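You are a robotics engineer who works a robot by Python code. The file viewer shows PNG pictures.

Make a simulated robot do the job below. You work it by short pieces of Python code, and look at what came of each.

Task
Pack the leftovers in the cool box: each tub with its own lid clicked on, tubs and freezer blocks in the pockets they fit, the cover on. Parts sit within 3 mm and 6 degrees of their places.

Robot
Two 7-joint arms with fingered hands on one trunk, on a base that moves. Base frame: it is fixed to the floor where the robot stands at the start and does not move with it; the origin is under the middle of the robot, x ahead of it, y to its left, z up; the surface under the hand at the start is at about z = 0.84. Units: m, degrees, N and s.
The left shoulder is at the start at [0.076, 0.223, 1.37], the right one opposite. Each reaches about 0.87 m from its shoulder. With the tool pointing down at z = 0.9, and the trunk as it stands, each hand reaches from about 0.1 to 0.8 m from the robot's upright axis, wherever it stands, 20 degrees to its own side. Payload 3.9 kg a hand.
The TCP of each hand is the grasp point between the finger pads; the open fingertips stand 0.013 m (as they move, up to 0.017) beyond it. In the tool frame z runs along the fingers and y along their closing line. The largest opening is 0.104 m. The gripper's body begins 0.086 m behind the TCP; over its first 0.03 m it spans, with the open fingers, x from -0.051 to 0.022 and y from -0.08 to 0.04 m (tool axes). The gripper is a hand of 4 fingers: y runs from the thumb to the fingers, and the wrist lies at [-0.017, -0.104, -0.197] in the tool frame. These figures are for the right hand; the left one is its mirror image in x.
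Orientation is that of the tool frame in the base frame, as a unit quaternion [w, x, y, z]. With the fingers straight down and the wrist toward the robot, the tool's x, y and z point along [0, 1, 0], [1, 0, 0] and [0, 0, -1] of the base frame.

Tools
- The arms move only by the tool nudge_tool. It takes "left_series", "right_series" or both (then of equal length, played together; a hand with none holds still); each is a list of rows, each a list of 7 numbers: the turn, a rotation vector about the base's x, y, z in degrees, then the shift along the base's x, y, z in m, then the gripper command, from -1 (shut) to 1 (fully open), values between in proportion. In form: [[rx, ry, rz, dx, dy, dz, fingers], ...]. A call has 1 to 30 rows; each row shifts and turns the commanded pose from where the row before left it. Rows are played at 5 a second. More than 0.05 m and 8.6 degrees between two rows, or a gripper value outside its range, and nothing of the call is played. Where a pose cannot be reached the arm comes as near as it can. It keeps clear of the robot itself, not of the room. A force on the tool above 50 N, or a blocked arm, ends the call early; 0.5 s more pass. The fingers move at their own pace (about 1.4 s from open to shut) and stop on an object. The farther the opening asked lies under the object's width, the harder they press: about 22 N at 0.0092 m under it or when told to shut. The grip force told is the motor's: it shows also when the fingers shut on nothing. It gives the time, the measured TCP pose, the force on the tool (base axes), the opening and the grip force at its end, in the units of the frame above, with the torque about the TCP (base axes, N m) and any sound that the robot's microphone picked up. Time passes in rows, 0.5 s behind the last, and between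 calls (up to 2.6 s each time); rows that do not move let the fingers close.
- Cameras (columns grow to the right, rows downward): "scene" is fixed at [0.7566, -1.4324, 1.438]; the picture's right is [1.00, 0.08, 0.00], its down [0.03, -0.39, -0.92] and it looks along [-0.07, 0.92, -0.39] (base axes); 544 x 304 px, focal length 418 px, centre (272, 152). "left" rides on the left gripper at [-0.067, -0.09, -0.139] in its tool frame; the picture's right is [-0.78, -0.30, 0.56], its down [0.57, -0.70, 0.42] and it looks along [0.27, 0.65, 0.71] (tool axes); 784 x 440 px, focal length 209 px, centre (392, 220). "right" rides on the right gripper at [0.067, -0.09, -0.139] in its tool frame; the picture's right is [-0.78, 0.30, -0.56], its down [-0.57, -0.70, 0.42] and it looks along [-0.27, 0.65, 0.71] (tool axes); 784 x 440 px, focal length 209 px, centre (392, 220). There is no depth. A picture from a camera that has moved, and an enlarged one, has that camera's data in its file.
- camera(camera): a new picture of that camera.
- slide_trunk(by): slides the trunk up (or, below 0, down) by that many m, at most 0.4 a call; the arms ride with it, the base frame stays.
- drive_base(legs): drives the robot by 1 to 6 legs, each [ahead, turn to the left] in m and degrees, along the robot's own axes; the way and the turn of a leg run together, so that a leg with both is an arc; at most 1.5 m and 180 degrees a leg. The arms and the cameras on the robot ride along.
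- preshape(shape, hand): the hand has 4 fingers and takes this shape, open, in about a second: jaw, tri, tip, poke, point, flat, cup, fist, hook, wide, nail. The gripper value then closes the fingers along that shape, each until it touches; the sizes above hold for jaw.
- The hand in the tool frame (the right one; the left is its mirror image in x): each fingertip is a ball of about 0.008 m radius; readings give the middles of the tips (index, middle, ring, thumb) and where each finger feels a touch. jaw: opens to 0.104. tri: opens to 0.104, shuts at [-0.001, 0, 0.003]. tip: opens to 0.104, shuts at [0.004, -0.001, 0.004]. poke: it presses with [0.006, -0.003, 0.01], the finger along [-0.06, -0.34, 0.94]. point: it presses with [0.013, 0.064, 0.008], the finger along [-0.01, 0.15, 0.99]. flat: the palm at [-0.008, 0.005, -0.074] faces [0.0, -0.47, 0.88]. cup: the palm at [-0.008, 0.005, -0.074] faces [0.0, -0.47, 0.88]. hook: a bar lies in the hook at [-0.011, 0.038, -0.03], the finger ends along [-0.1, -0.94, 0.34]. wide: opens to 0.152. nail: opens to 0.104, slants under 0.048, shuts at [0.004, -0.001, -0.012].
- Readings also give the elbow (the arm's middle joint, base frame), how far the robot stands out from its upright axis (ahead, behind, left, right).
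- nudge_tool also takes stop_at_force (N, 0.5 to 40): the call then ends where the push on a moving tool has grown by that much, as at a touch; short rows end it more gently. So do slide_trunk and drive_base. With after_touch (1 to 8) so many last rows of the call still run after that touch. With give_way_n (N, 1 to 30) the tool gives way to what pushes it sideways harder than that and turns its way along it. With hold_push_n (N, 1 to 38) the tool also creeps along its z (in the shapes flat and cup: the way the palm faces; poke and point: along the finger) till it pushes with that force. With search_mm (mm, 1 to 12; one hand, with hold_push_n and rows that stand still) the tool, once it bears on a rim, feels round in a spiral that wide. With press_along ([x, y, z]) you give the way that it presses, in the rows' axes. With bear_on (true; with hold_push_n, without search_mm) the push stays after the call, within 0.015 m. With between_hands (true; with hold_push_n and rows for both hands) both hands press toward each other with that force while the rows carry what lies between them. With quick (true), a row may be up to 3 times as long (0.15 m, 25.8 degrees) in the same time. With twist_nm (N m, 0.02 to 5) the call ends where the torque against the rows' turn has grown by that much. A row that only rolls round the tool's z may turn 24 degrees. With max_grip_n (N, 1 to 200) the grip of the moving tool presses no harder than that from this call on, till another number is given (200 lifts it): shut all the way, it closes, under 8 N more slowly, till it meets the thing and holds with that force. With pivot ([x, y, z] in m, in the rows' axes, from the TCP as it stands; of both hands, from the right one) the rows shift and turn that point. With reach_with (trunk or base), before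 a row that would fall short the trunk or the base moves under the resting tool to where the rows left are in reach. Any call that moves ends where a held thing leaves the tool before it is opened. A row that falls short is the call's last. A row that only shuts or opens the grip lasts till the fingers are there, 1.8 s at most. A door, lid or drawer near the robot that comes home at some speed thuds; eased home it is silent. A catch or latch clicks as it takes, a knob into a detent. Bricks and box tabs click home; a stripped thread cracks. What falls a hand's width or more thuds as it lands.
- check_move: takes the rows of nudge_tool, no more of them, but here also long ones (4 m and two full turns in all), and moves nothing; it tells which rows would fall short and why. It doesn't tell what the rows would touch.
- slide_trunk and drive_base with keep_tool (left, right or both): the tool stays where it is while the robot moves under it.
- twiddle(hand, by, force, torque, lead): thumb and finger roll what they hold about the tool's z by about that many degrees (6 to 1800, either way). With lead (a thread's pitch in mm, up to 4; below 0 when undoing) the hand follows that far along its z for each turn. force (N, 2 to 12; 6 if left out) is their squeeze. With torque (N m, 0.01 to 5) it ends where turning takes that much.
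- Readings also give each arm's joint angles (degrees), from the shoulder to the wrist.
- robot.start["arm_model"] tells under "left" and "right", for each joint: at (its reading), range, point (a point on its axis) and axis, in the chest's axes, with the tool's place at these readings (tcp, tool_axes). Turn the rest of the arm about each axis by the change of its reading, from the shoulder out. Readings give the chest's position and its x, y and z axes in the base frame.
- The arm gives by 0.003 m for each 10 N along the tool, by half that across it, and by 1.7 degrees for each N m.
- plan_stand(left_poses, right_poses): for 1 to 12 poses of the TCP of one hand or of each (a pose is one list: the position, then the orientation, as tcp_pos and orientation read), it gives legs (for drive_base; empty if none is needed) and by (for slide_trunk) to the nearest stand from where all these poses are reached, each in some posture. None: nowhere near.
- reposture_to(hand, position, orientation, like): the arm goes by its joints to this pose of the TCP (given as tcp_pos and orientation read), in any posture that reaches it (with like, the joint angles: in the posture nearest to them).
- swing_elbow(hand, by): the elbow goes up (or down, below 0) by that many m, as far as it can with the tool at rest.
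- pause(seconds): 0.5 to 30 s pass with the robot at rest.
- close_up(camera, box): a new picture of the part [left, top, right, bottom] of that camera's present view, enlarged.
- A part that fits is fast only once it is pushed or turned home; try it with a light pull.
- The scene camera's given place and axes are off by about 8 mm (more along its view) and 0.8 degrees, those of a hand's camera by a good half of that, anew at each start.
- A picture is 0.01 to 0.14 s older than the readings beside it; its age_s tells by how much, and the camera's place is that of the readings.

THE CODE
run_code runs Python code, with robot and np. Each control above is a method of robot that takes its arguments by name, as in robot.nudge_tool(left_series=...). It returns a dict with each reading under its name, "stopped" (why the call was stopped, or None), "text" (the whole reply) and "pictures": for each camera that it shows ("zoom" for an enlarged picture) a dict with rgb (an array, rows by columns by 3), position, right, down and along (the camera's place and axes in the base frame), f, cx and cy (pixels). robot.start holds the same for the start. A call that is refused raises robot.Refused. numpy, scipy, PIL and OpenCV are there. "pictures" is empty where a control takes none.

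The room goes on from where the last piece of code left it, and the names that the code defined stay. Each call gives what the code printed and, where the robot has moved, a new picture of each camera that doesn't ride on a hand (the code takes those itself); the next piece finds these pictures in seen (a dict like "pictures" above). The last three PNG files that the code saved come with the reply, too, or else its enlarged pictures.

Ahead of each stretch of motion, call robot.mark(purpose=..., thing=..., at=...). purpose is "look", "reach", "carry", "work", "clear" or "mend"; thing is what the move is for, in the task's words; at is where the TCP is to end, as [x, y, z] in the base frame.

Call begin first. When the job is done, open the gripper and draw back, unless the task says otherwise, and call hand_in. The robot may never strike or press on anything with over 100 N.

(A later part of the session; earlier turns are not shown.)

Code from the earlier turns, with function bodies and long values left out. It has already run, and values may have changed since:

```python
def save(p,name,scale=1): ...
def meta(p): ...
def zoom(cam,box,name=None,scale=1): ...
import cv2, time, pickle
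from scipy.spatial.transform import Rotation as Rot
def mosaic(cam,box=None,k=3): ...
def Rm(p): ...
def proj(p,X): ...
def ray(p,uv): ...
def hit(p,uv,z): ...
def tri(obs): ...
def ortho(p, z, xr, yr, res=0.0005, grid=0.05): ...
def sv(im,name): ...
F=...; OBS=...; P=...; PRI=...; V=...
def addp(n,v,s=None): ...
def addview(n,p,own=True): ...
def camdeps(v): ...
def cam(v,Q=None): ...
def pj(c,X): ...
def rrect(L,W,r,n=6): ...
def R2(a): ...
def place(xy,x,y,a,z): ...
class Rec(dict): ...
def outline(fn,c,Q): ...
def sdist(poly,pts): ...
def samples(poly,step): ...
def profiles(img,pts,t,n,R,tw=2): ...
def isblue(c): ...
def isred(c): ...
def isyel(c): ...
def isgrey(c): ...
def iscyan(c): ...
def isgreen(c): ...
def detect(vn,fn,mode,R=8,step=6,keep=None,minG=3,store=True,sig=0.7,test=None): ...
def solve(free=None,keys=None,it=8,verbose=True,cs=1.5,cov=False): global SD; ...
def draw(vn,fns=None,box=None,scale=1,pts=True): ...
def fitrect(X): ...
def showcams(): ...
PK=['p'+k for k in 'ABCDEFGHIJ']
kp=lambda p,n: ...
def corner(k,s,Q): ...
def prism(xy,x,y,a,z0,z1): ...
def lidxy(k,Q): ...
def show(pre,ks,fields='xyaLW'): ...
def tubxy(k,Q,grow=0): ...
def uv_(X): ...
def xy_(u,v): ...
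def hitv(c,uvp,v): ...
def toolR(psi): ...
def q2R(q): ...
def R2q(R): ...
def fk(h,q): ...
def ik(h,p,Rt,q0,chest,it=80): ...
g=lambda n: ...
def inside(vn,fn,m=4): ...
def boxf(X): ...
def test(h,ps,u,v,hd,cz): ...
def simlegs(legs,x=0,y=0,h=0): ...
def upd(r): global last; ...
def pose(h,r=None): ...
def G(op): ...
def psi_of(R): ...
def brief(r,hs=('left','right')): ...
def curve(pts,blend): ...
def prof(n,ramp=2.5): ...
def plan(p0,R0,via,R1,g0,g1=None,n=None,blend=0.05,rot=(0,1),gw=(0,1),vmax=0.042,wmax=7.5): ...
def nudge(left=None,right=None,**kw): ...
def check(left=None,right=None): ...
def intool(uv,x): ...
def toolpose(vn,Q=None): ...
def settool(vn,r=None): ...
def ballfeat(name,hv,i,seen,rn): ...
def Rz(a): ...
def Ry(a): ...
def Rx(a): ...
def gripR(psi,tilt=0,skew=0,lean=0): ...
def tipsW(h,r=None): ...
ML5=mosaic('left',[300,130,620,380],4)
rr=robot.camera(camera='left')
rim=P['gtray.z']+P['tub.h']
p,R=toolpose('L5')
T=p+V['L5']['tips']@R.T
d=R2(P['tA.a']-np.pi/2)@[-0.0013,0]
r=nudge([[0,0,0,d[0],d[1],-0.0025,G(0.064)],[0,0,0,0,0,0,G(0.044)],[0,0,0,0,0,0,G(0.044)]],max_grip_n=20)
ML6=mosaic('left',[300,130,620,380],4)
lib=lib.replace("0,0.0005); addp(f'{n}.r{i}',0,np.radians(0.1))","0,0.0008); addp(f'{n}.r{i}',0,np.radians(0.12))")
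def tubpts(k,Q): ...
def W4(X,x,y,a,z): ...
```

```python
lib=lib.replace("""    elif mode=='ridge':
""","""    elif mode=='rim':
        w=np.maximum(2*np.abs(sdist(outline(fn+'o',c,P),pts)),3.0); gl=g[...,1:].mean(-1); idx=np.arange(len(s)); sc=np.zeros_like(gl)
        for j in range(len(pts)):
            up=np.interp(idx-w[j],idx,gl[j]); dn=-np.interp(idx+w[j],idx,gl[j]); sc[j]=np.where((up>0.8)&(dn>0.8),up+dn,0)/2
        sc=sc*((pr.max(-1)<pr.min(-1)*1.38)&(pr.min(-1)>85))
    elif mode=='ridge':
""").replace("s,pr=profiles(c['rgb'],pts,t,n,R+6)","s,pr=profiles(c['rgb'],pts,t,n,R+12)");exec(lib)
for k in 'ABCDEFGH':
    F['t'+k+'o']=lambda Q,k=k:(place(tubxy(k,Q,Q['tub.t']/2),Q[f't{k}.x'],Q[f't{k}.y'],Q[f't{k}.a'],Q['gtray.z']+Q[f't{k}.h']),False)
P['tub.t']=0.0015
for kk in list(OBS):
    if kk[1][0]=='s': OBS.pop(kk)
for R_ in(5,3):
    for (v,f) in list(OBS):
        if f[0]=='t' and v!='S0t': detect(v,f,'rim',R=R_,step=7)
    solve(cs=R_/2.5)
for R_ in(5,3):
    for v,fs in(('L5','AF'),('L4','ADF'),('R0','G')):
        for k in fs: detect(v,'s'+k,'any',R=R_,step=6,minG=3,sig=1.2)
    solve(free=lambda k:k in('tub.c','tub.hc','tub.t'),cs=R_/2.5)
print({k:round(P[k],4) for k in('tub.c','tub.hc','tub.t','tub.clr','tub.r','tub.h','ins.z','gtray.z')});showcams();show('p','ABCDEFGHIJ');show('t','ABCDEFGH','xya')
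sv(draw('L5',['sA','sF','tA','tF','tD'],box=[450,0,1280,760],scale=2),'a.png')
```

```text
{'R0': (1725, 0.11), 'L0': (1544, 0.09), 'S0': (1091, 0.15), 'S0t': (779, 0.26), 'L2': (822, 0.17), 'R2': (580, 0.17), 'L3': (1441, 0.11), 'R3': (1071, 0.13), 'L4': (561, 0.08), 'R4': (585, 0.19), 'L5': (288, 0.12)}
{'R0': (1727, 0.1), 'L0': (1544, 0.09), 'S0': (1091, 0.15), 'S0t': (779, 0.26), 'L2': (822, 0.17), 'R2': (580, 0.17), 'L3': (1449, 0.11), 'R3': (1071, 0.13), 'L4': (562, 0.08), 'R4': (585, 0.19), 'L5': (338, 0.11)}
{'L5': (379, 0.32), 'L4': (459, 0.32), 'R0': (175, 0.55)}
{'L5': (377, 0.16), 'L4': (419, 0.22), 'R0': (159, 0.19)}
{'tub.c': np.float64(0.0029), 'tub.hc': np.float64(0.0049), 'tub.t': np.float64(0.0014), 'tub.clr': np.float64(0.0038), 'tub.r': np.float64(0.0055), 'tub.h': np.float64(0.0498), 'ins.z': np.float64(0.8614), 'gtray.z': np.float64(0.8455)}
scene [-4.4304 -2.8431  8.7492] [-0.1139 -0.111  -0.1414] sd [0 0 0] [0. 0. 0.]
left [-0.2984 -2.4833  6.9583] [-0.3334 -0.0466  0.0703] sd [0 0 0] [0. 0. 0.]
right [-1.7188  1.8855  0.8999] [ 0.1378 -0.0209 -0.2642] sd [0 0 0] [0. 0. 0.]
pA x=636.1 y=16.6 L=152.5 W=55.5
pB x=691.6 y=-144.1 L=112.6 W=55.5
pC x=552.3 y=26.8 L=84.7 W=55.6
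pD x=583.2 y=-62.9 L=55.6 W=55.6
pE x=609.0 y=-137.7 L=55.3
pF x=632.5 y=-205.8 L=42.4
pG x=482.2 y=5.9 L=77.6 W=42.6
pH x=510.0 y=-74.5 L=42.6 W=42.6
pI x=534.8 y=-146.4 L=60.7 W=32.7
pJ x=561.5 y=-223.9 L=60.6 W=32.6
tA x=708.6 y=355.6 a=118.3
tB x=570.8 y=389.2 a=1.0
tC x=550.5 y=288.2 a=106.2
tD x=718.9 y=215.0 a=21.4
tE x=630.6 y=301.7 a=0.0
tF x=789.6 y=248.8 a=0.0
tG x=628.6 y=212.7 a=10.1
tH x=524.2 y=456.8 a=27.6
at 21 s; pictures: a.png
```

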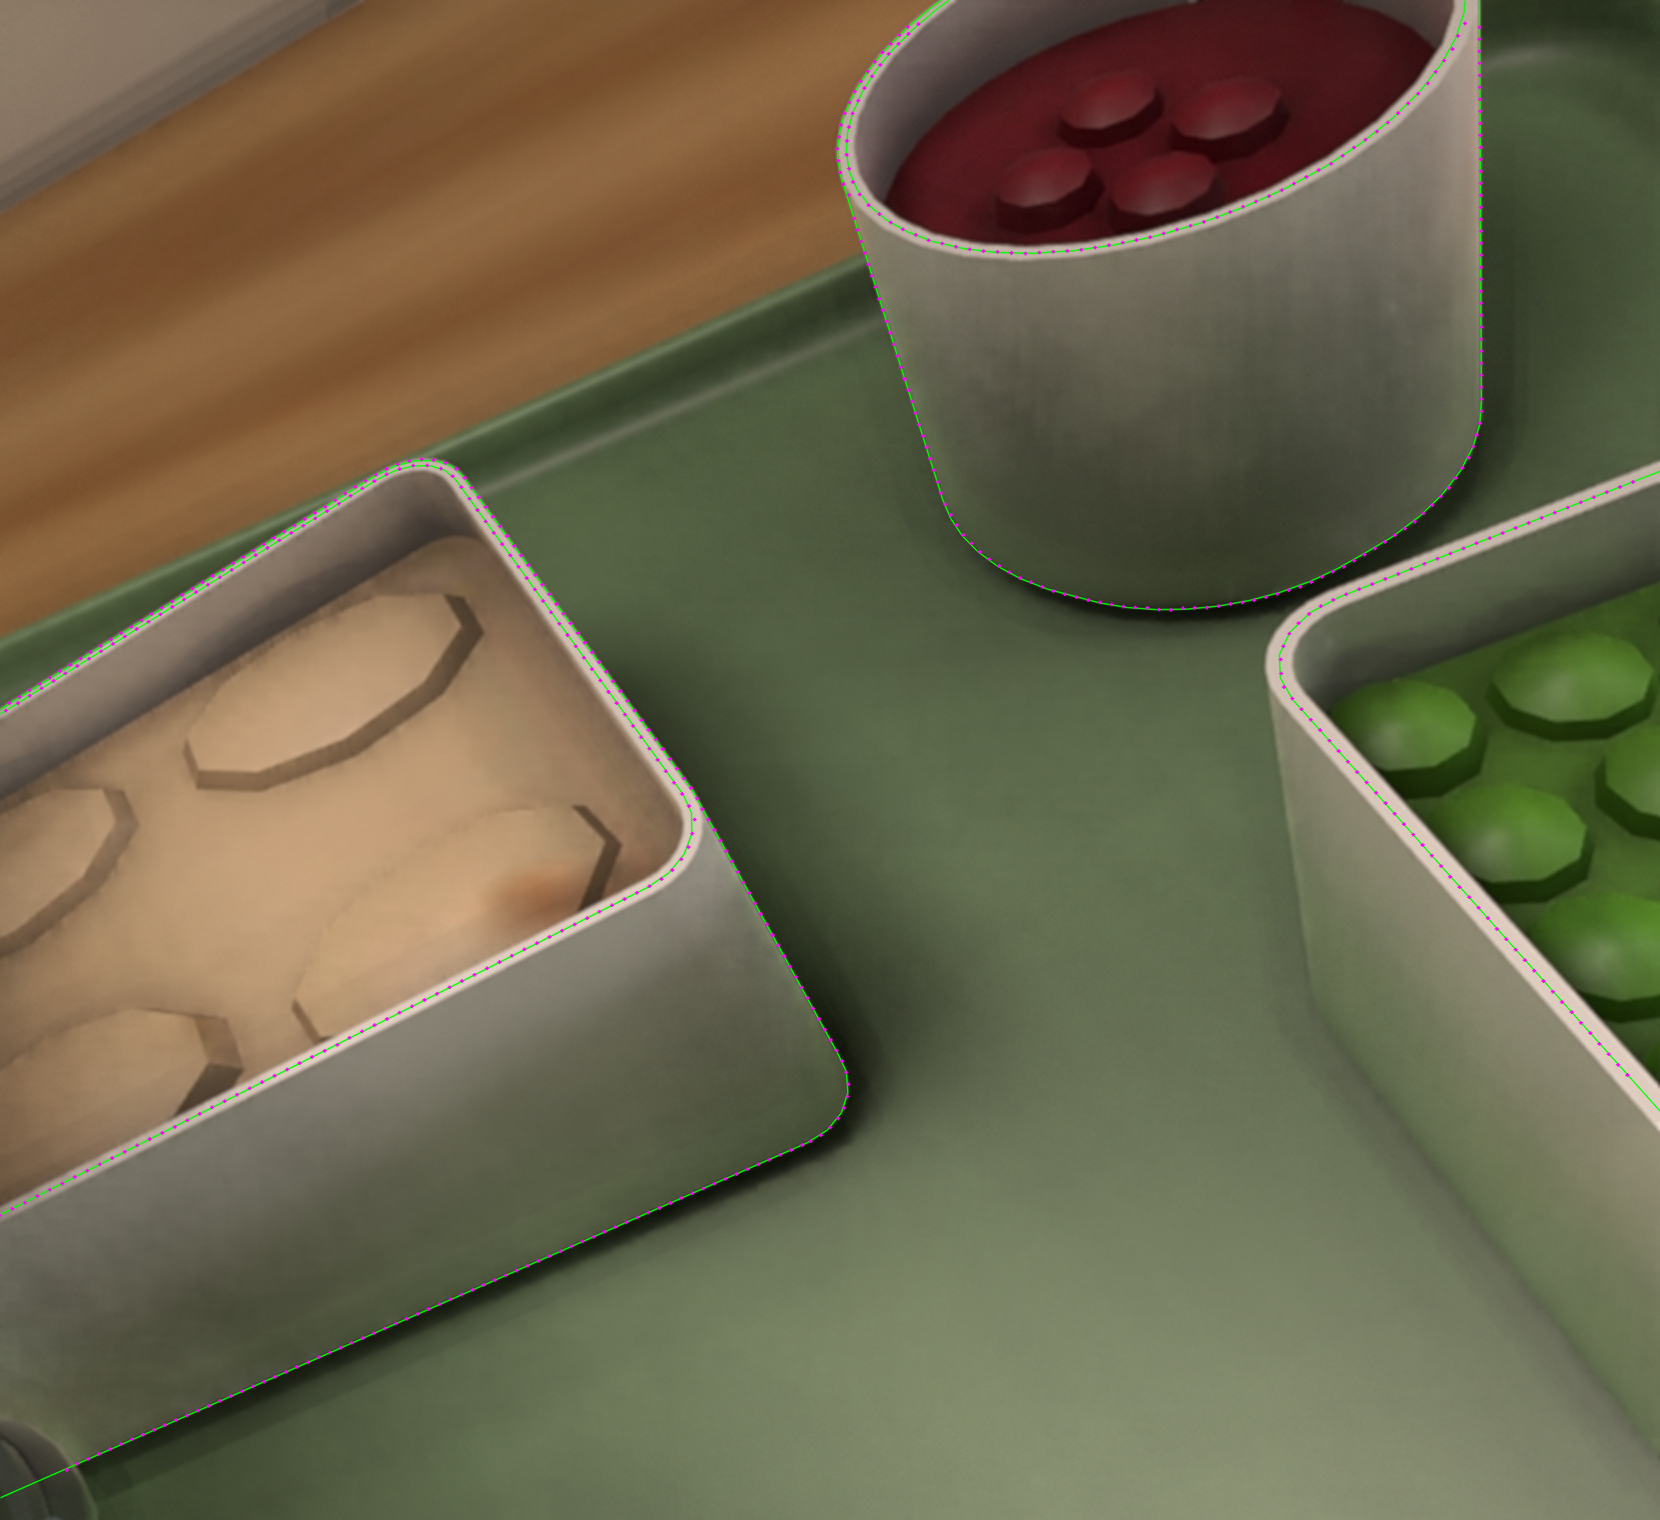

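```python
lib6=r'''
HP=['h.x','h.y','h.z','h.a','h.r1','h.r2']
def heldT(Q=None):
    Q=Q or P; R=cv2.Rodrigues(np.array([0,0,Q['h.a']]))[0]@cv2.Rodrigues(np.array([0,Q['h.r2'],0]))[0]@cv2.Rodrigues(np.array([Q['h.r1'],0,0]))[0]
    return np.array([Q['h.x'],Q['h.y'],Q['h.z']]),R
def setheld(p,R,sp=0.004,sr=3):
    e=Rot.from_matrix(R).as_euler('ZYX')
    for n,v,s in zip(HP,[*p,e[0],e[2],e[1]],[sp]*3+[np.radians(sr)]*3): addp(n,v,s)
def HW(X,Q): p,R=heldT(Q); return X@R.T+p
def heldtub(k):
    F['hr']=lambda Q:(HW(place(tubxy(k,Q),0,0,0,Q['tub.h']),Q),False)
    F['hro']=lambda Q:(HW(place(tubxy(k,Q,Q['tub.t']/2),0,0,0,Q['tub.h']),Q),False)
    F['hs']=lambda Q:(HW(tubpts(k,Q),Q),True)
def objT(n,z): return np.r_[g(n),z],Rz(np.degrees(P[n+'.a']))
def rel(T0,T1): return T0[1].T@(T1[0]-T0[0]),T0[1].T@T1[1]
def comp(T0,T1): return T0[0]+T0[1]@T1[0],T0[1]@T1[1]
def inv(T): return -T[1].T@T[0],T[1].T
def dropview(vn):
    for kk in list(OBS):
        if kk[0]==vn: OBS.pop(kk)
def outside(vn,fns,m=5):
    polys=[outline(f,cam(vn),P) for f in fns]
    def k(p,n):
        ok=np.ones(len(p),bool)
        for o in polys: ok&=sdist(o,p)>m
        return ok
    return k
def both(*ks):
    def k(p,n):
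        ok=np.ones(len(p),bool)
        for f in ks: ok&=f(p,n)
        return ok
    return k
def handmask(vn,m=7,thr=None):
    im=V[vn]['rgb'].astype(np.float32); im=cv2.GaussianBlur(im,(0,0),2); mx,mn=im.max(2),im.min(2)
    dark=(((mx<62)&(mx-mn<17))|((mx<135)&(im[...,2]>=im[...,0]-2)&(mx-mn<20))).astype(np.uint8)
    dark=cv2.morphologyEx(dark,cv2.MORPH_OPEN,np.ones((13,13),np.uint8))
    n,lab,st,_=cv2.connectedComponentsWithStats(dark); big=np.isin(lab,[i for i in range(1,n) if st[i,4]>15000]).astype(np.uint8)
    big=cv2.dilate(cv2.morphologyEx(big,cv2.MORPH_CLOSE,np.ones((31,31),np.uint8)),np.ones((2*m+1,2*m+1),np.uint8)); H,W=big.shape
    return lambda p,n:big[np.clip(p[:,1].astype(int),0,H-1),np.clip(p[:,0].astype(int),0,W-1)]==0
def hshow(lbl='held'):
    p,R=heldT(); print(lbl,(p*1000).round(1),'yaw %.2f roll %.2f pitch %.2f'%tuple(np.degrees([P['h.a'],P['h.r1'],P['h.r2']])),'sd',np.round([SD.get(k,0)*(1000 if i<3 else 57.3) for i,k in enumerate(HP)],2))
def snap(h,name,box=None,k=4):
    if box is None: box=[300,130,620,380] if h=='left' else [164,130,484,380]
    dropview(name); addview(name,mosaic(h,box,k)); settool(name,last); return name
'''
exec(lib6)
heldtub('A');setheld(*objT('tA',P['gtray.z']))
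hm=handmask('L6')
for R_ in(12,4):
    for f in('tD','tE','tF'): detect('L6',f,'rim',R=R_,step=8)
    solve(free=lambda k:k.startswith('L6'),cs=R_/2.5,verbose=False)
for R_ in(25,8,3):
    detect('L6','hr','rim',R=R_,step=8,keep=hm)
    if R_<10: detect('L6','hs','any',R=R_,step=8,keep=hm,sig=1.2)
    solve(free=lambda k:k.startswith(('L6','h.')),cs=R_/2.5)
hshow();INH=rel(toolpose('L6'),heldT());print(INH[0],toolpose('L6')[0]);dropview('L6')
robot.mark(purpose='carry',thing='long tub',at=[0.706,0.3605,0.945])
p,R=pose('left');r=nudge(plan(p,R,[p+[0,0,0.06]],R,G(0.044),n=5));print(r['left_fingertips'])
snap('left','Lh');setheld(*comp(toolpose('Lh'),INH));hm=handmask('Lh')
for R_ in(12,4):
    for f in('tD','tE','tF'): detect('Lh',f,'rim',R=R_,step=8,keep=outside('Lh',['hs']))
    solve(free=lambda k:k.startswith('Lh'),cs=R_/2.5,verbose=False)
for R_ in(25,8,3):
    detect('Lh','hr','rim',R=R_,step=8,keep=hm)
    if R_<10: detect('Lh','hs','any',R=R_,step=8,keep=hm,sig=1.2)
    solve(free=lambda k:k.startswith(('Lh','h.')),cs=R_/2.5)
hshow();INH=rel(toolpose('Lh'),heldT());print(INH[0],toolpose('Lh')[0])
sv(draw('Lh'),'a.png');Z5=zoom('scene',[240,65,331,116],'c.png',2)
```

```text
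{'L6': (303, 0.13)}
{'L6': (491, 0.12)}
{'L6': (485, 0.11)}
held [708.2 356.2 845.6] yaw 116.18 roll -0.07 pitch 0.00 sd [0.12 0.12 0.17 0.08 0.1  0.12]
[-0.0039 -0.0075  0.0391] [0.7064 0.3602 0.8853]
left t=23.3 [0.7055 0.3611 0.9441] psi 33.06 tilt [-9.99 -0.59] F [-0.2, -0.2, -2.1] T [0.03, 0.01, -0.04] open 0.0474 grip 8.3 elbow uv [0.296 0.179 1.125] q [6.6, 30.6, -7.6, 85.1, -1.3, -51.9, 48.2]
   > left_touch: [[-0.009, 0.0236, 0.0046], -, -, [0.0001, -0.029, 0.0037]]
   > left joints allow a turn about the tool's z of: [120.0, -120.0]
[[-0.0093, 0.0297, 0.004], [0.0117, -0.0022, -0.0567], [0.0291, -0.0047, -0.0642], [0.0, -0.0346, 0.0028]]
{'Lh': (292, 0.11)}
{'Lh': (480, 0.1)}
{'Lh': (474, 0.08)}
held [707.7 356.6 903.9] yaw 117.15 roll -0.80 pitch -0.26 sd [0.1  0.11 0.2  0.08 0.11 0.13]
[-0.0042 -0.0077  0.0397] [0.7058 0.361  0.9442]
at 23 s; pictures: scene, a.png, c.png
```

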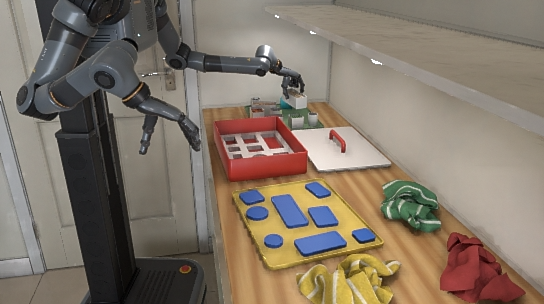

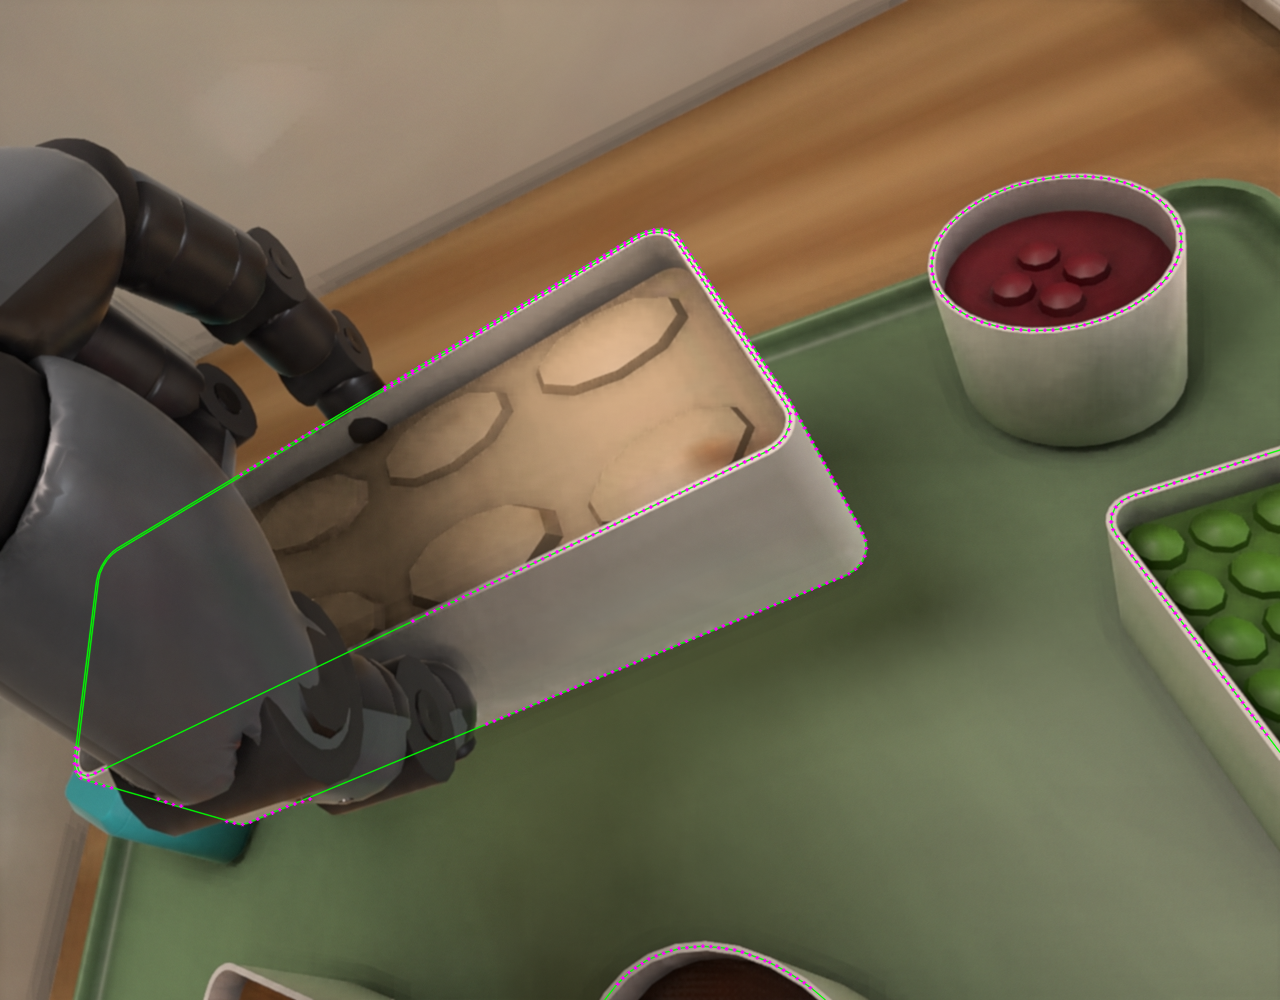

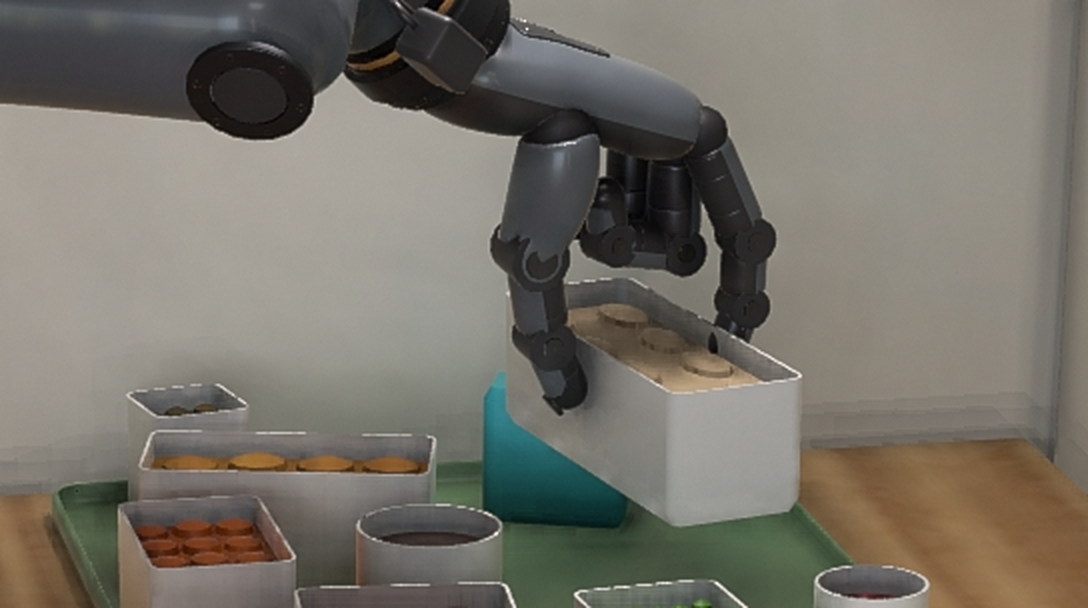

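```python
lib7=r'''
INBOX=globals().get('INBOX',[])   # things standing in the box
def pocketT(k,z,near=None,d=(0,0)):
    a=P['box.a']
    if near is not None:
        per=np.pi/2 if k in 'DH' else np.pi
        a=near if k in 'EF' else a+np.round((near-a)/per)*per
    return np.r_[g('p'+k)+R2(P['box.a']-np.pi/2)@np.array(d),z],Rz(np.degrees(a))
def statics_box(vn,R_,hm,occ):
    ins=inside(vn,'rimi',8); o=outside(vn,occ+['s'+k for k in INBOX],6)
    for f in PK:
        if f[1] not in INBOX: detect(vn,f,'pocket',R=R_,step=9,keep=both(hm,ins,o))
    detect(vn,'ins','greyin',R=R_,step=16,keep=both(hm,ins,o),test=lambda i,o:isred(o))
    for k in INBOX:
        if k in 'ABCDEFGH' and k not in LIDDED: detect(vn,'t'+k,'rim',R=R_,step=9,keep=both(hm,outside(vn,occ,6)))
LIDDED=globals().get('LIDDED',[])
def fit_tub_in_box(k,name='a.png'):
    global INH
    snap('left','Lh',[300,110,700,420] if False else [300,120,690,410]);setheld(*comp(toolpose('Lh'),INH));hm=handmask('Lh')
    for R_ in(14,4):
        statics_box('Lh',R_,hm,['hs']); solve(free=lambda k:k.startswith('Lh'),cs=R_/2.5,verbose=False)
    setheld(*comp(toolpose('Lh'),INH))
    for R_ in(16,6,3):
        detect('Lh','hr','rim',R=R_,step=8,keep=hm)
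        if R_<10: detect('Lh','hs','any',R=R_,step=8,keep=hm,sig=1.2,minG=2)
        solve(free=lambda k:k.startswith(('Lh','h.')),cs=R_/2.5,verbose=R_==3)
    hshow();INH=rel(toolpose('Lh'),heldT()); e=(heldT()[0][:2]-g('p'+k))@R2(P['box.a']-np.pi/2)
    print('in hand',INH[0],'tool',toolpose('Lh')[0],'off pocket (depth,side) mm',(e*1000).round(1),'above insert %.1f'%((P['h.z']-P['ins.z'])*1000))
    sv(draw('Lh'),name)
'''
exec(lib7)
cur=toolpose('Lh');T1=comp(pocketT('A',P['ins.z']+0.010,P['h.a'],(-0.0005,0)),inv(INH))
zc=0.945+(T1[0][2]-P['ins.z']-0.010)
rows=plan(*cur,[[cur[0][0]-0.005,cur[0][1]-0.02,zc],[T1[0][0],T1[0][1],zc],T1[0]],T1[1],G(0.044),blend=[0.04,0.035],rot=(0.1,0.75),vmax=0.035)
print(len(rows),T1[0]);c=check(rows)
if 'every row is in reach' in c['text']:
    robot.mark(purpose='carry',thing='long tub',at=T1[0].tolist())
    r=nudge(rows);fit_tub_in_box('A');zoom('scene',[215,95,306,146],'c.png',2)
```

```text
15 [0.6348 0.0214 0.9117]
every row is in reach
left fingertips at the last pose, as now bent (base frame): [[0.665, 0.025, 0.913], [0.62, 0.027, 0.968], [0.608, 0.043, 0.974], [0.604, 0.006, 0.903]]
left t=26.8 [0.6351 0.021  0.914 ] psi 25.31 tilt [-9.43 -0.95] F [-0.4, 0.5, -2.3] T [0.02, -0.06, 0.02] open 0.0474 grip 9.0 elbow uv [0.237 0.09  1.082] q [1.1, 12.7, -40.6, 96.7, -33.0, -69.8, 72.3]
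   > left_touch: [[-0.0087, 0.0241, 0.0049], -, -, [-0.0001, -0.0291, 0.0036]]
   > left joints allow a turn about the tool's z of: [290.0, -40.0]
{'Lh': (790, 0.26)}
held [636.8  16.1 873.4] yaw 109.27 roll -0.79 pitch -0.73 sd [0.11 0.11 0.15 0.08 0.11 0.12]
in hand [-0.0039 -0.0075  0.04  ] tool [0.6356 0.0205 0.914 ] off pocket (depth,side) mm [ 0.4 -0.8] above insert 11.9
at 27 s; pictures: scene, a.png, c.png
```

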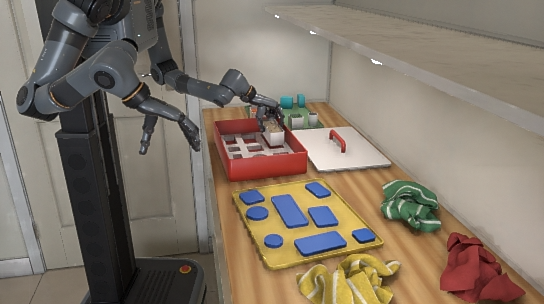

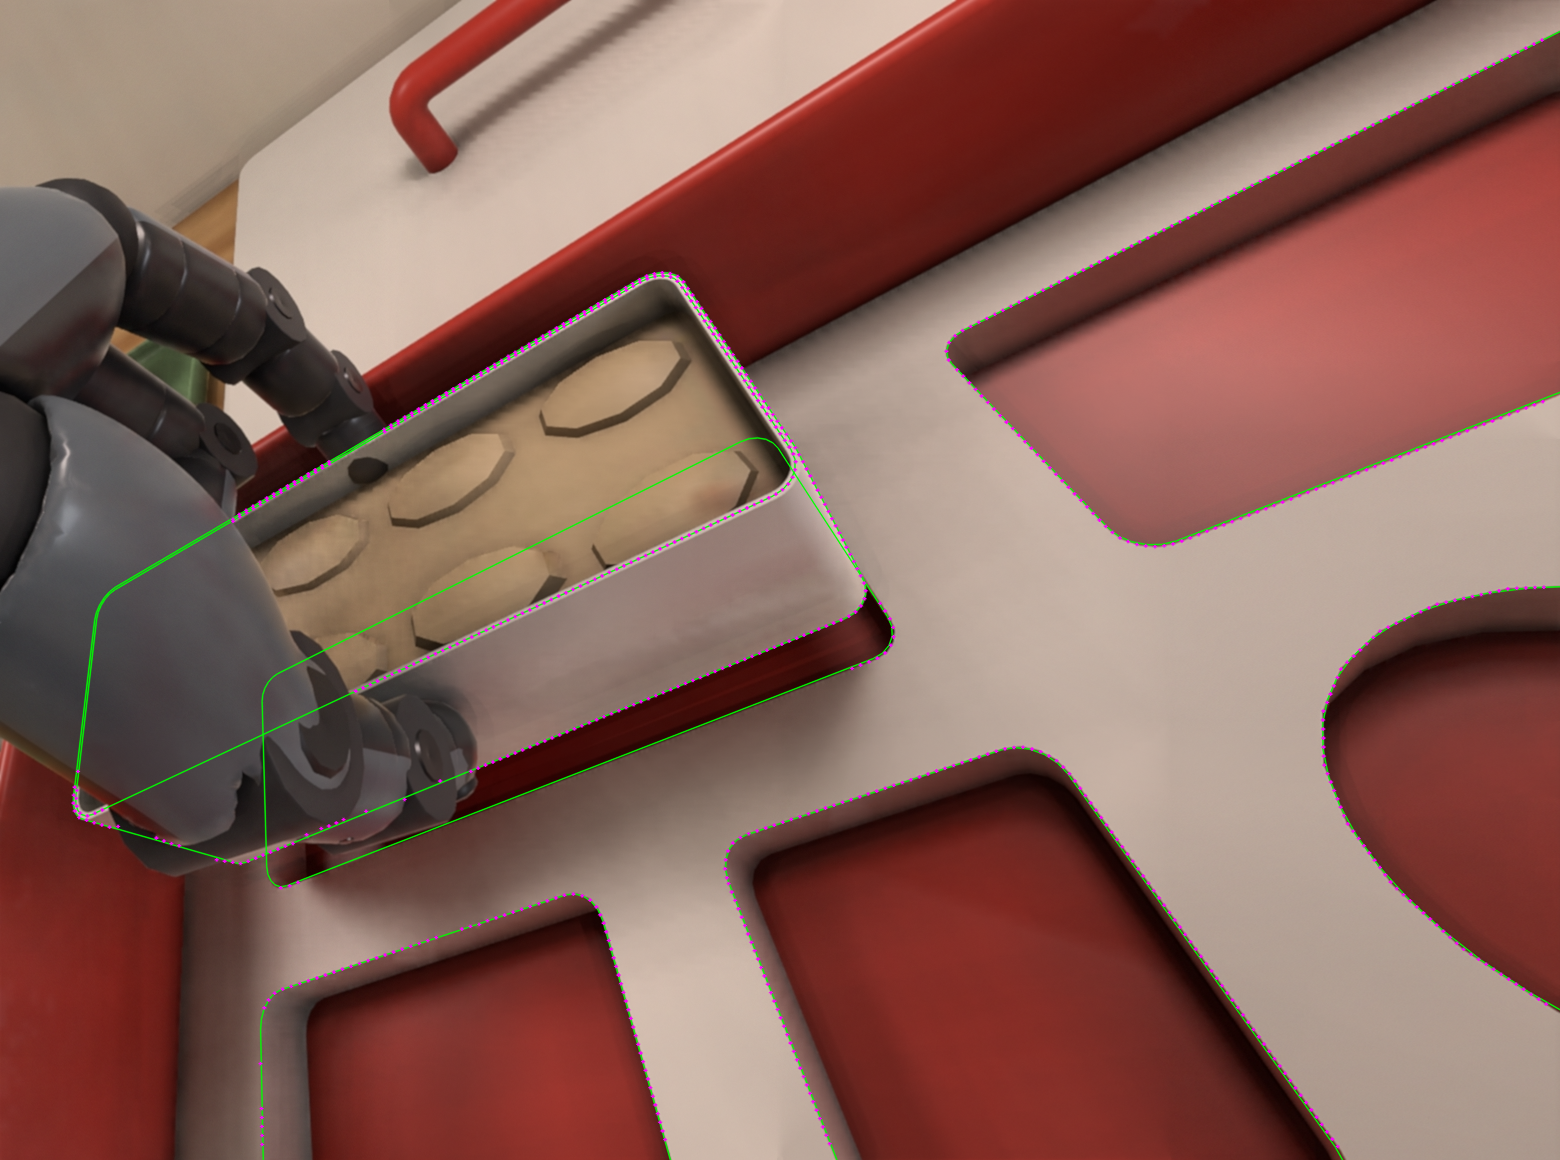

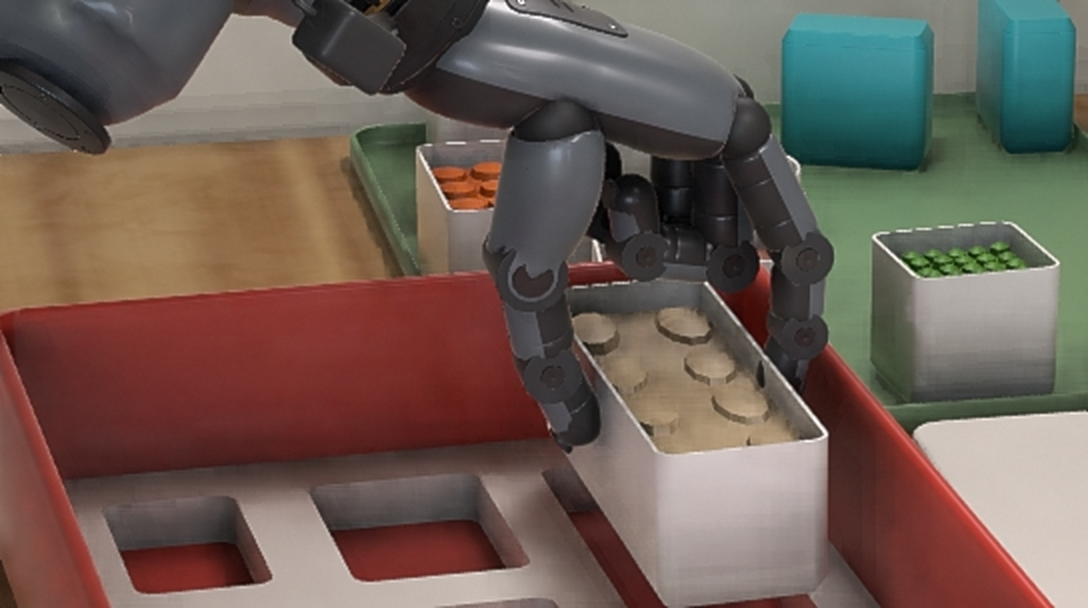

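```python
addp('flo.z',0.8455,0.003)
for k in 'BCDE': F['f'+k]=lambda Q,k=k:(np.c_[F['p'+k](Q)[0][:,:2],np.full(len(F['p'+k](Q)[0]),Q['flo.z'])],False)
for R_ in(10,3):
    for k in 'BCDE':
        for v in('Lh','R0'): detect(v,'f'+k,'any',R=R_,step=8,keep=inside(v,'p'+k,10),minG=2,sig=1)
    solve(free=lambda k:k=='flo.z',cs=R_/2.5)
print(P['flo.z'],P['ins.z'])
for kk in list(OBS):
    if kk[1][0]=='f': OBS.pop(kk)
def keepview(old,new,drop=('h',)):
    V[new]=dict(V[old],name=new)
    for a in 'tr':
        for i in range(3): P[f'{new}.{a}{i}']=P[f'{old}.{a}{i}'];PRI[f'{new}.{a}{i}']=PRI[f'{old}.{a}{i}']
    for (v,f) in list(OBS):
        if v==old and not f.startswith(drop): OBS[(new,f)]=OBS[(v,f)]
keepview('Lh','L7');tmp={k:OBS.pop(k) for k in list(OBS) if k[0]=='Lh'};solve();OBS.update(tmp)
solve(free=lambda k:k.startswith(('Lh','h.')));hshow();INH=rel(toolpose('Lh'),heldT());print((heldT()[0][:2]-g('pA'))@R2(P['box.a']-np.pi/2),P['ins.z'],P['flo.z'])
p,R=toolpose('Lh');T=p+V['Lh']['tips']@R.T;print('tips in tub',((T-heldT()[0])@heldT()[1]*1000).round(1))
Z=zoom('scene',[215,95,306,146]);Z['cam']='scene';c=cam(Z)
n=np.r_[R2(P['box.a'])@[1,0],0]
for nm,uv in(('dip',(828,335)),('pip',(833,258)),('th ip',(524,378)),('th mcp',(503,278))):
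    d=ray(c,np.array(uv)/2);X0=T[0 if nm[0]!='t' else 3]-n*0.009;X=c['position']+d*((X0-c['position'])@n/(d@n));print(nm,((X-heldT()[0])@heldT()[1]*1000).round(1))
```

```text
{'Lh': (257, 1.52), 'R0': (111, 1.09)}
{'R0': (106, 0.22), 'Lh': (167, 0.25)}
0.8456165233037926 0.8614316341139578
{'R0': (1886, 0.11), 'L0': (1544, 0.12), 'S0': (1091, 0.16), 'S0t': (779, 0.25), 'L2': (822, 0.19), 'R2': (580, 0.17), 'L3': (1449, 0.14), 'R3': (1071, 0.12), 'L4': (981, 0.12), 'R4': (585, 0.22), 'L5': (715, 0.14), 'L7': (442, 0.31)}
{'Lh': (790, 0.19)}
held [637.1  16.1 872.9] yaw 109.29 roll -0.87 pitch -0.73 sd [0.11 0.1  0.14 0.08 0.1  0.11]
[ 0.0007 -0.0006] 0.8611354602052046 0.8456165233037926
tips in tub [[ -1.1 -31.4  41.4]
 [ 17.1  11.2  96.2]
 [ 34.2  16.6 102.7]
 [  1.4  32.9  32.9]]
dip [ -9.9 -44.3  57.4]
pip [ -9.6 -45.9  82.1]
th ip [-7.3 51.  52.4]
th mcp [-6.8 56.6 84.9]
at 27 s; pictures: 210_zoom.png
```

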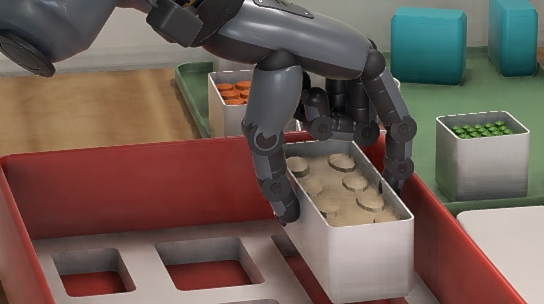

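```python
lib8=r'''
def rowto(T0,T1,gv,n=1):
    rv=np.degrees(Rot.from_matrix(T1[1]@T0[1].T).as_rotvec()); return [[*(rv/n),*((T1[0]-T0[0])/n),gv]]*n
def insert(k,gv,d=(0,0),over=0.002,thing='',force=4):
    cur=toolpose('Lh'); zm=max(P['ins.z']+0.001,P['h.z']-0.010)
    T1=comp(pocketT(k,zm,P['h.a'],d),inv(INH)); T2=comp(pocketT(k,P['flo.z']-over,P['h.a'],d),inv(INH))
    rows=rowto(cur,T1,gv,2)+rowto(T1,T2,gv,4)
    robot.mark(purpose='carry',thing=thing,at=(T2[0]+[0,0,over]).tolist())
    r=nudge(rows,stop_at_force=force); print('aim',T2[0]+[0,0,over]); return r
'''
exec(lib8)
r=insert('A',G(0.044),(-0.0005,0),thing='long tub');fit_tub_in_box('A');print('floor',P['flo.z'])
zoom('scene',[215,95,306,146],'c.png',2);
```

```text
left t=28.5 [0.6346 0.0223 0.8855] psi 25.11 tilt [-8.49 -1.81] F [0.7, -1.3, 0.6] T [0.02, -0.02, 0.02] open 0.0466 grip 6.8 elbow uv [0.238 0.091 1.083] q [0.6, 12.7, -40.4, 92.5, -32.9, -65.4, 74.6]
   > left_touch: [[-0.009, 0.025, 0.0044], -, -, [0.0004, -0.0274, 0.0041]]
   > left joints allow a turn about the tool's z of: [100.0, -40.0]
aim [0.6347 0.0213 0.8864]
{'Lh': (718, 0.2)}
held [636.   16.6 845.3] yaw 108.67 roll -0.04 pitch 0.08 sd [0.17 0.16 0.19 0.12 0.15 0.15]
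in hand [-0.0037 -0.0065  0.0403] tool [0.6343 0.0213 0.886 ] off pocket (depth,side) mm [-0.2  0.2] above insert -15.8
floor 0.8456165233037926
at 28 s; pictures: scene, a.png, c.png
```

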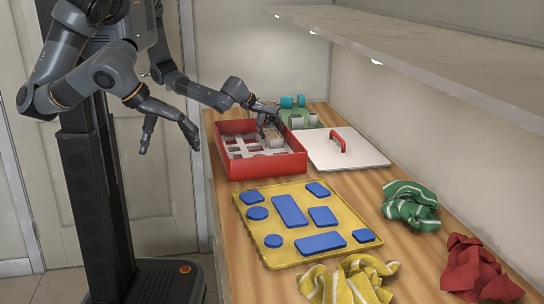

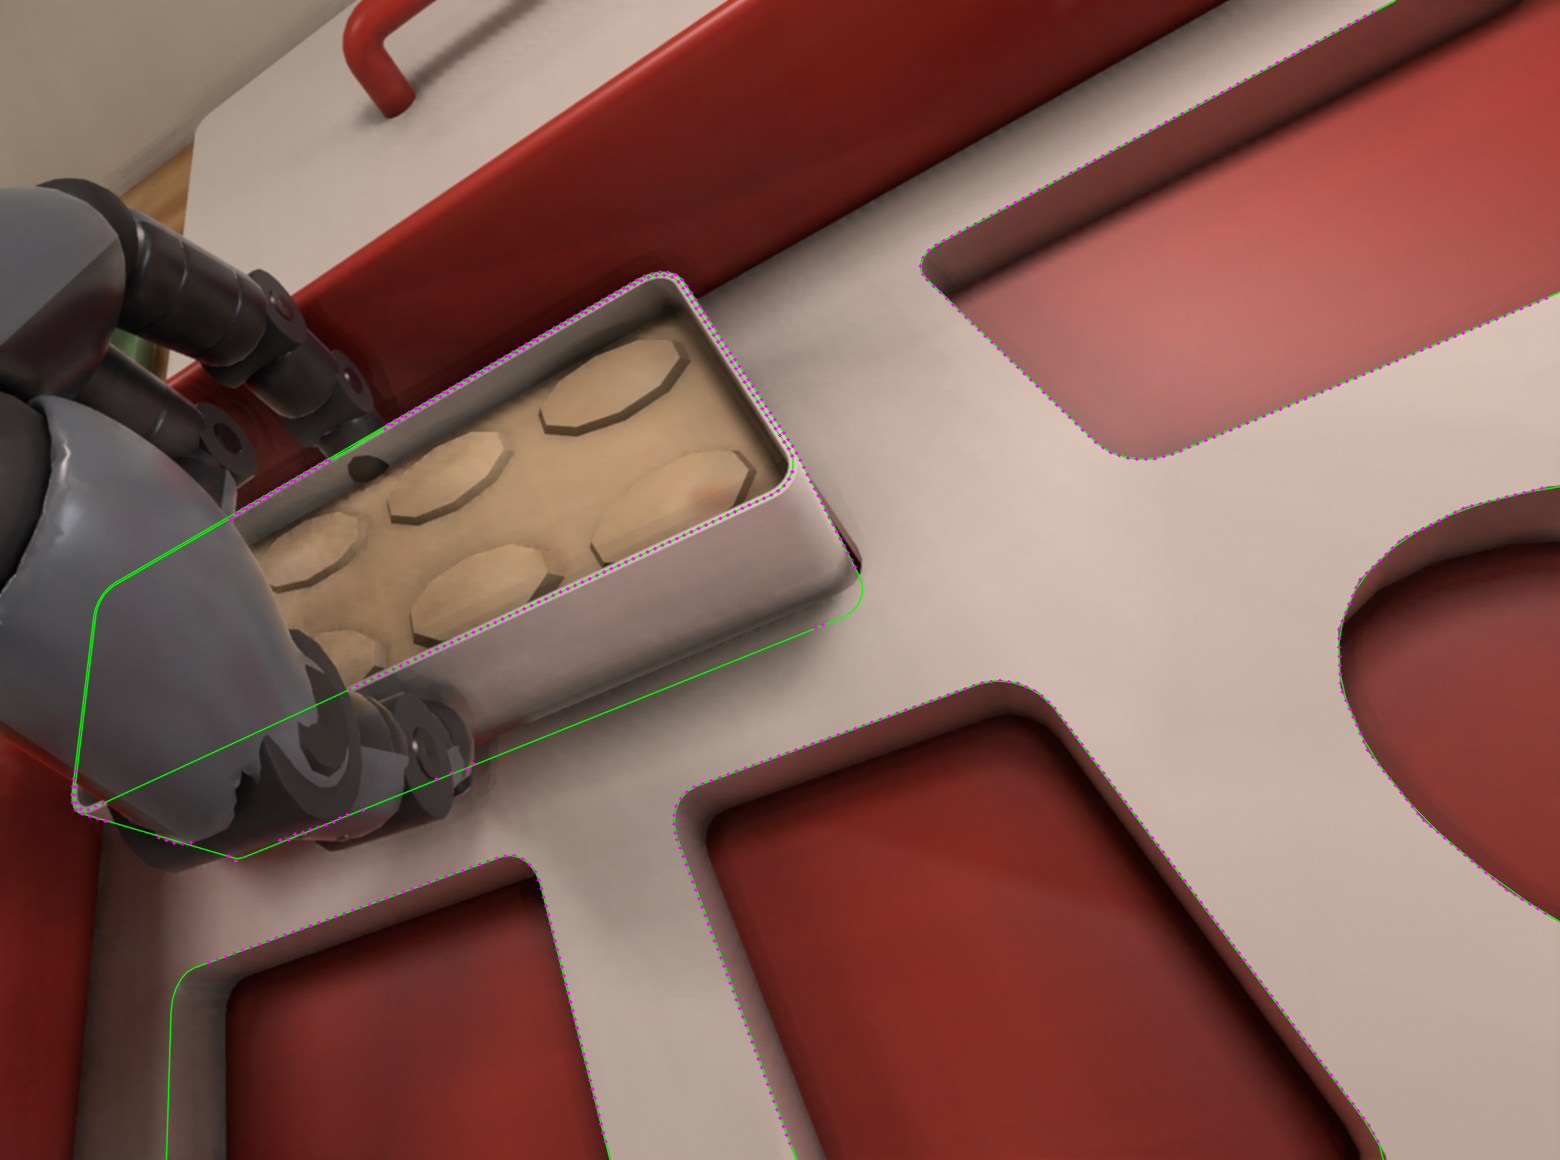

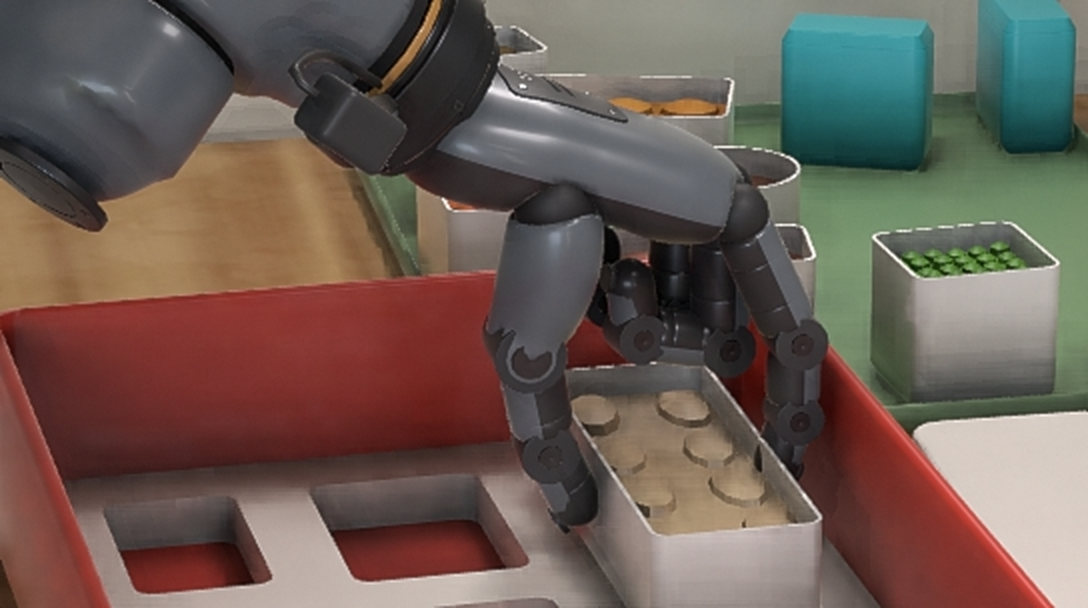

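```python
lib9=r'''
CMD=globals().get('CMD',{})
def applyrows(T,rows):
    p,R=T[0].copy(),T[1].copy()
    for r in rows: p=p+np.array(r[3:6]); R=cv2.Rodrigues(np.radians(np.array(r[:3],float)))[0]@R
    return p,R
def go(left=None,right=None,**kw):
    r=nudge(left,right,**kw)
    for h,rows in(('left',left),('right',right)):
        if rows is None: continue
        if r['stopped'] or 'hold_push_n' in kw or 'give_way_n' in kw: CMD[h]=pose(h,r)
        else:
            CMD[h]=applyrows(CMD[h],rows); print('   meas-cmd mm',((pose(h,r)[0]-CMD[h][0])*1000).round(1))
    return r
def ok(left=None,right=None): return 'every row is in reach' in check(left,right)['text']
def insert(k,gv,d=(0,0),over=0.002,thing='',force=4):
    cur=toolpose('Lh'); zm=max(P['ins.z']+0.001,P['h.z']-0.010)
    T1=comp(pocketT(k,zm,P['h.a'],d),inv(INH)); T2=comp(pocketT(k,P['flo.z']-over,P['h.a'],d),inv(INH))
    rows=rowto(cur,T1,gv,2)+rowto(T1,T2,gv,4)
    robot.mark(purpose='carry',thing=thing,at=(T2[0]+[0,0,over]).tolist())
    return go(rows,stop_at_force=force)
def seated(k):
    INBOX.append(k)
    for kk in list(OBS):
        if kk[1] in('t'+k,'s'+k): OBS.pop(kk)
    p,R=heldT(); top=p+R@[0,0,0.025]
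    P[f't{k}.x'],P[f't{k}.y'],P[f't{k}.a']=top[0],top[1],P['h.a']
    if k in 'ABCDEFGH': P[f't{k}.h']=P['tub.h']
    PRI.pop(f't{k}.a',None)
def tubW(k): return P.get(f'p{k}.W',P[f'p{k}.L'])-P['tub.clr']+P['tub.t']
def graspT(k,psi,tilt,depth,skew=8,top=None):
    R=gripR(psi,tilt,skew); top=top or P['gtray.z']+P['tub.h']
    return np.r_[g('t'+k),top-depth]-R@[-0.004,-0.0017,0.0035],R
def release_rows(gv,shift=(0,0,0),up=0.05):
    s=np.array(shift,float); return [[0,0,0,*(s/2),gv],[0,0,0,*(s/2),gv]]
ONTRAY=lambda:[k for k in 'ABCDEFGH' if k not in INBOX]
def fit_at_tray(k,name='a.png'):
    snap('left','Lh',[280,120,690,430]); hm=handmask('Lh')
    for R_ in(14,4):
        for j in ONTRAY(): detect('Lh','t'+j,'rim',R=R_,step=8,keep=hm)
        solve(free=lambda k:k.startswith('Lh'),cs=R_/2.5,verbose=R_==4)
    p,R=toolpose('Lh'); print('tool',p,'- cmd',((p-CMD['left'][0])*1000).round(1),'sd',[round(SD['Lh.t%d'%i]*1000,2) for i in range(3)])
    if name: sv(draw('Lh'),name)
'''
exec(lib9)
CMD['left']=(np.array([0.6339,0.0216,0.8838]),pose('left')[1]);CMD['right']=pose('right')
dropview('Lh');seated('A')
nb=np.r_[R2(P['box.a']-np.pi/2)@[1,0],0]   # away from the robot, in the box
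sb=np.r_[R2(P['box.a'])@[1,0],0]
rel_rows=release_rows(G(0.055),-0.001*nb)+[[0,0,0,0,0,0.012,G(0.055)]]
T0=applyrows(CMD['left'],rel_rows);TG=graspT('G',np.degrees(P['tG.a'])+90,-5,0.0115,9)
rows=plan(*T0,[T0[0]+[0,0,0.065],[TG[0][0],TG[0][1],0.96],TG[0]],TG[1],G(0.055),G(0.056),blend=0.03,rot=(0.12,0.85))
print(len(rows));c=ok(rel_rows+rows.tolist())
```

```text
18
every row is in reach
left fingertips at the last pose, as now bent (base frame): [[0.623, 0.244, 0.878], [0.614, 0.213, 0.943], [0.597, 0.205, 0.951], [0.635, 0.181, 0.886]]
at 28 s; pictures: scene
```

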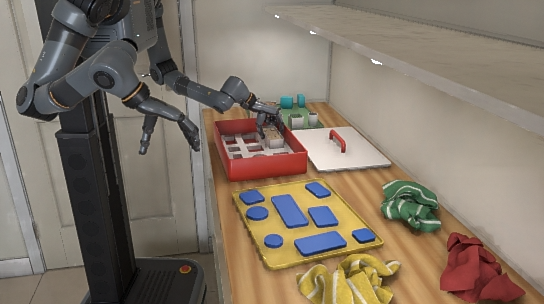

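```python
def clear(h,gv,shift,thing,up=0.048):
    rows=release_rows(gv,shift)+[[0,0,0,0,0,f*up,gv] for f in(0.2,0.45,0.35)]
    robot.mark(purpose='clear',thing=thing,at=applyrows(CMD[h],rows)[0].tolist())
    return go(**{h:rows})
def reach(h,T,g0,g1,thing,zc=0.96,rot=(0.05,0.8),gw=(0.05,0.5),extra=[],do=True,**kw):
    T0=CMD[h]; via=[]
    if T0[0][2]<zc-0.005:
        d=T[0]-T0[0]; d[2]=0; d/=np.linalg.norm(d); via.append(np.r_[(T0[0]+d*0.02)[:2],zc])
    via+=extra+[[T[0][0],T[0][1],zc],T[0]]
    rows=plan(*T0,via,T[1],g0,g1,blend=0.035,rot=rot,gw=gw)
    if not ok(**{h:rows}) or not do: return None
    robot.mark(purpose='reach',thing=thing,at=T[0].tolist())
    return go(**{h:rows},**kw)
r=clear('left',G(0.055),-0.001*nb,'long tub')
r=reach('left',TG,G(0.055),G(0.056),'sausage tub')
if r: fit_at_tray('G');zoom('scene',[215,75,306,126],'c.png',2)
```

```text
left t=30.4 [0.6327 0.0201 0.9325] psi 25.10 tilt [-8.43 -1.71] F [1.0, -1.4, -0.1] T [0.01, 0.02, -0.01] open 0.0564 grip 0.1 elbow uv [0.237 0.091 1.08 ] q [0.4, 12.2, -39.2, 100.3, -31.1, -71.5, 68.9]
   > left joints allow a turn about the tool's z of: [280.0, -40.0]
   meas-cmd mm [-0.3 -1.2  0.7]
every row is in reach
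left fingertips at the last pose, as now bent (base frame): [[0.622, 0.249, 0.878], [0.614, 0.211, 0.934], [0.597, 0.202, 0.942], [0.635, 0.178, 0.886]]
left t=34.5 [0.6232 0.2122 0.8853] psi 108.94 tilt [5.33 0.77] F [-0.1, 0.2, -0.5] T [-0.01, 0.0, -0.03] open 0.0562 grip 0.0 elbow uv [0.316 0.042 1.102] q [16.6, 4.4, -9.0, 73.6, -20.8, -103.7, 114.9]
   > left joints allow a turn about the tool's z of: [140.0, -70.0]
   meas-cmd mm [-1.1 -1.  -1.6]
{'Lh': (447, 0.16)}
tool [0.6252 0.2125 0.8855] - cmd [ 0.9 -0.7 -1.3] sd [np.float64(0.07), np.float64(0.13), np.float64(0.06)]
at 34 s; pictures: scene, a.png, c.png
```

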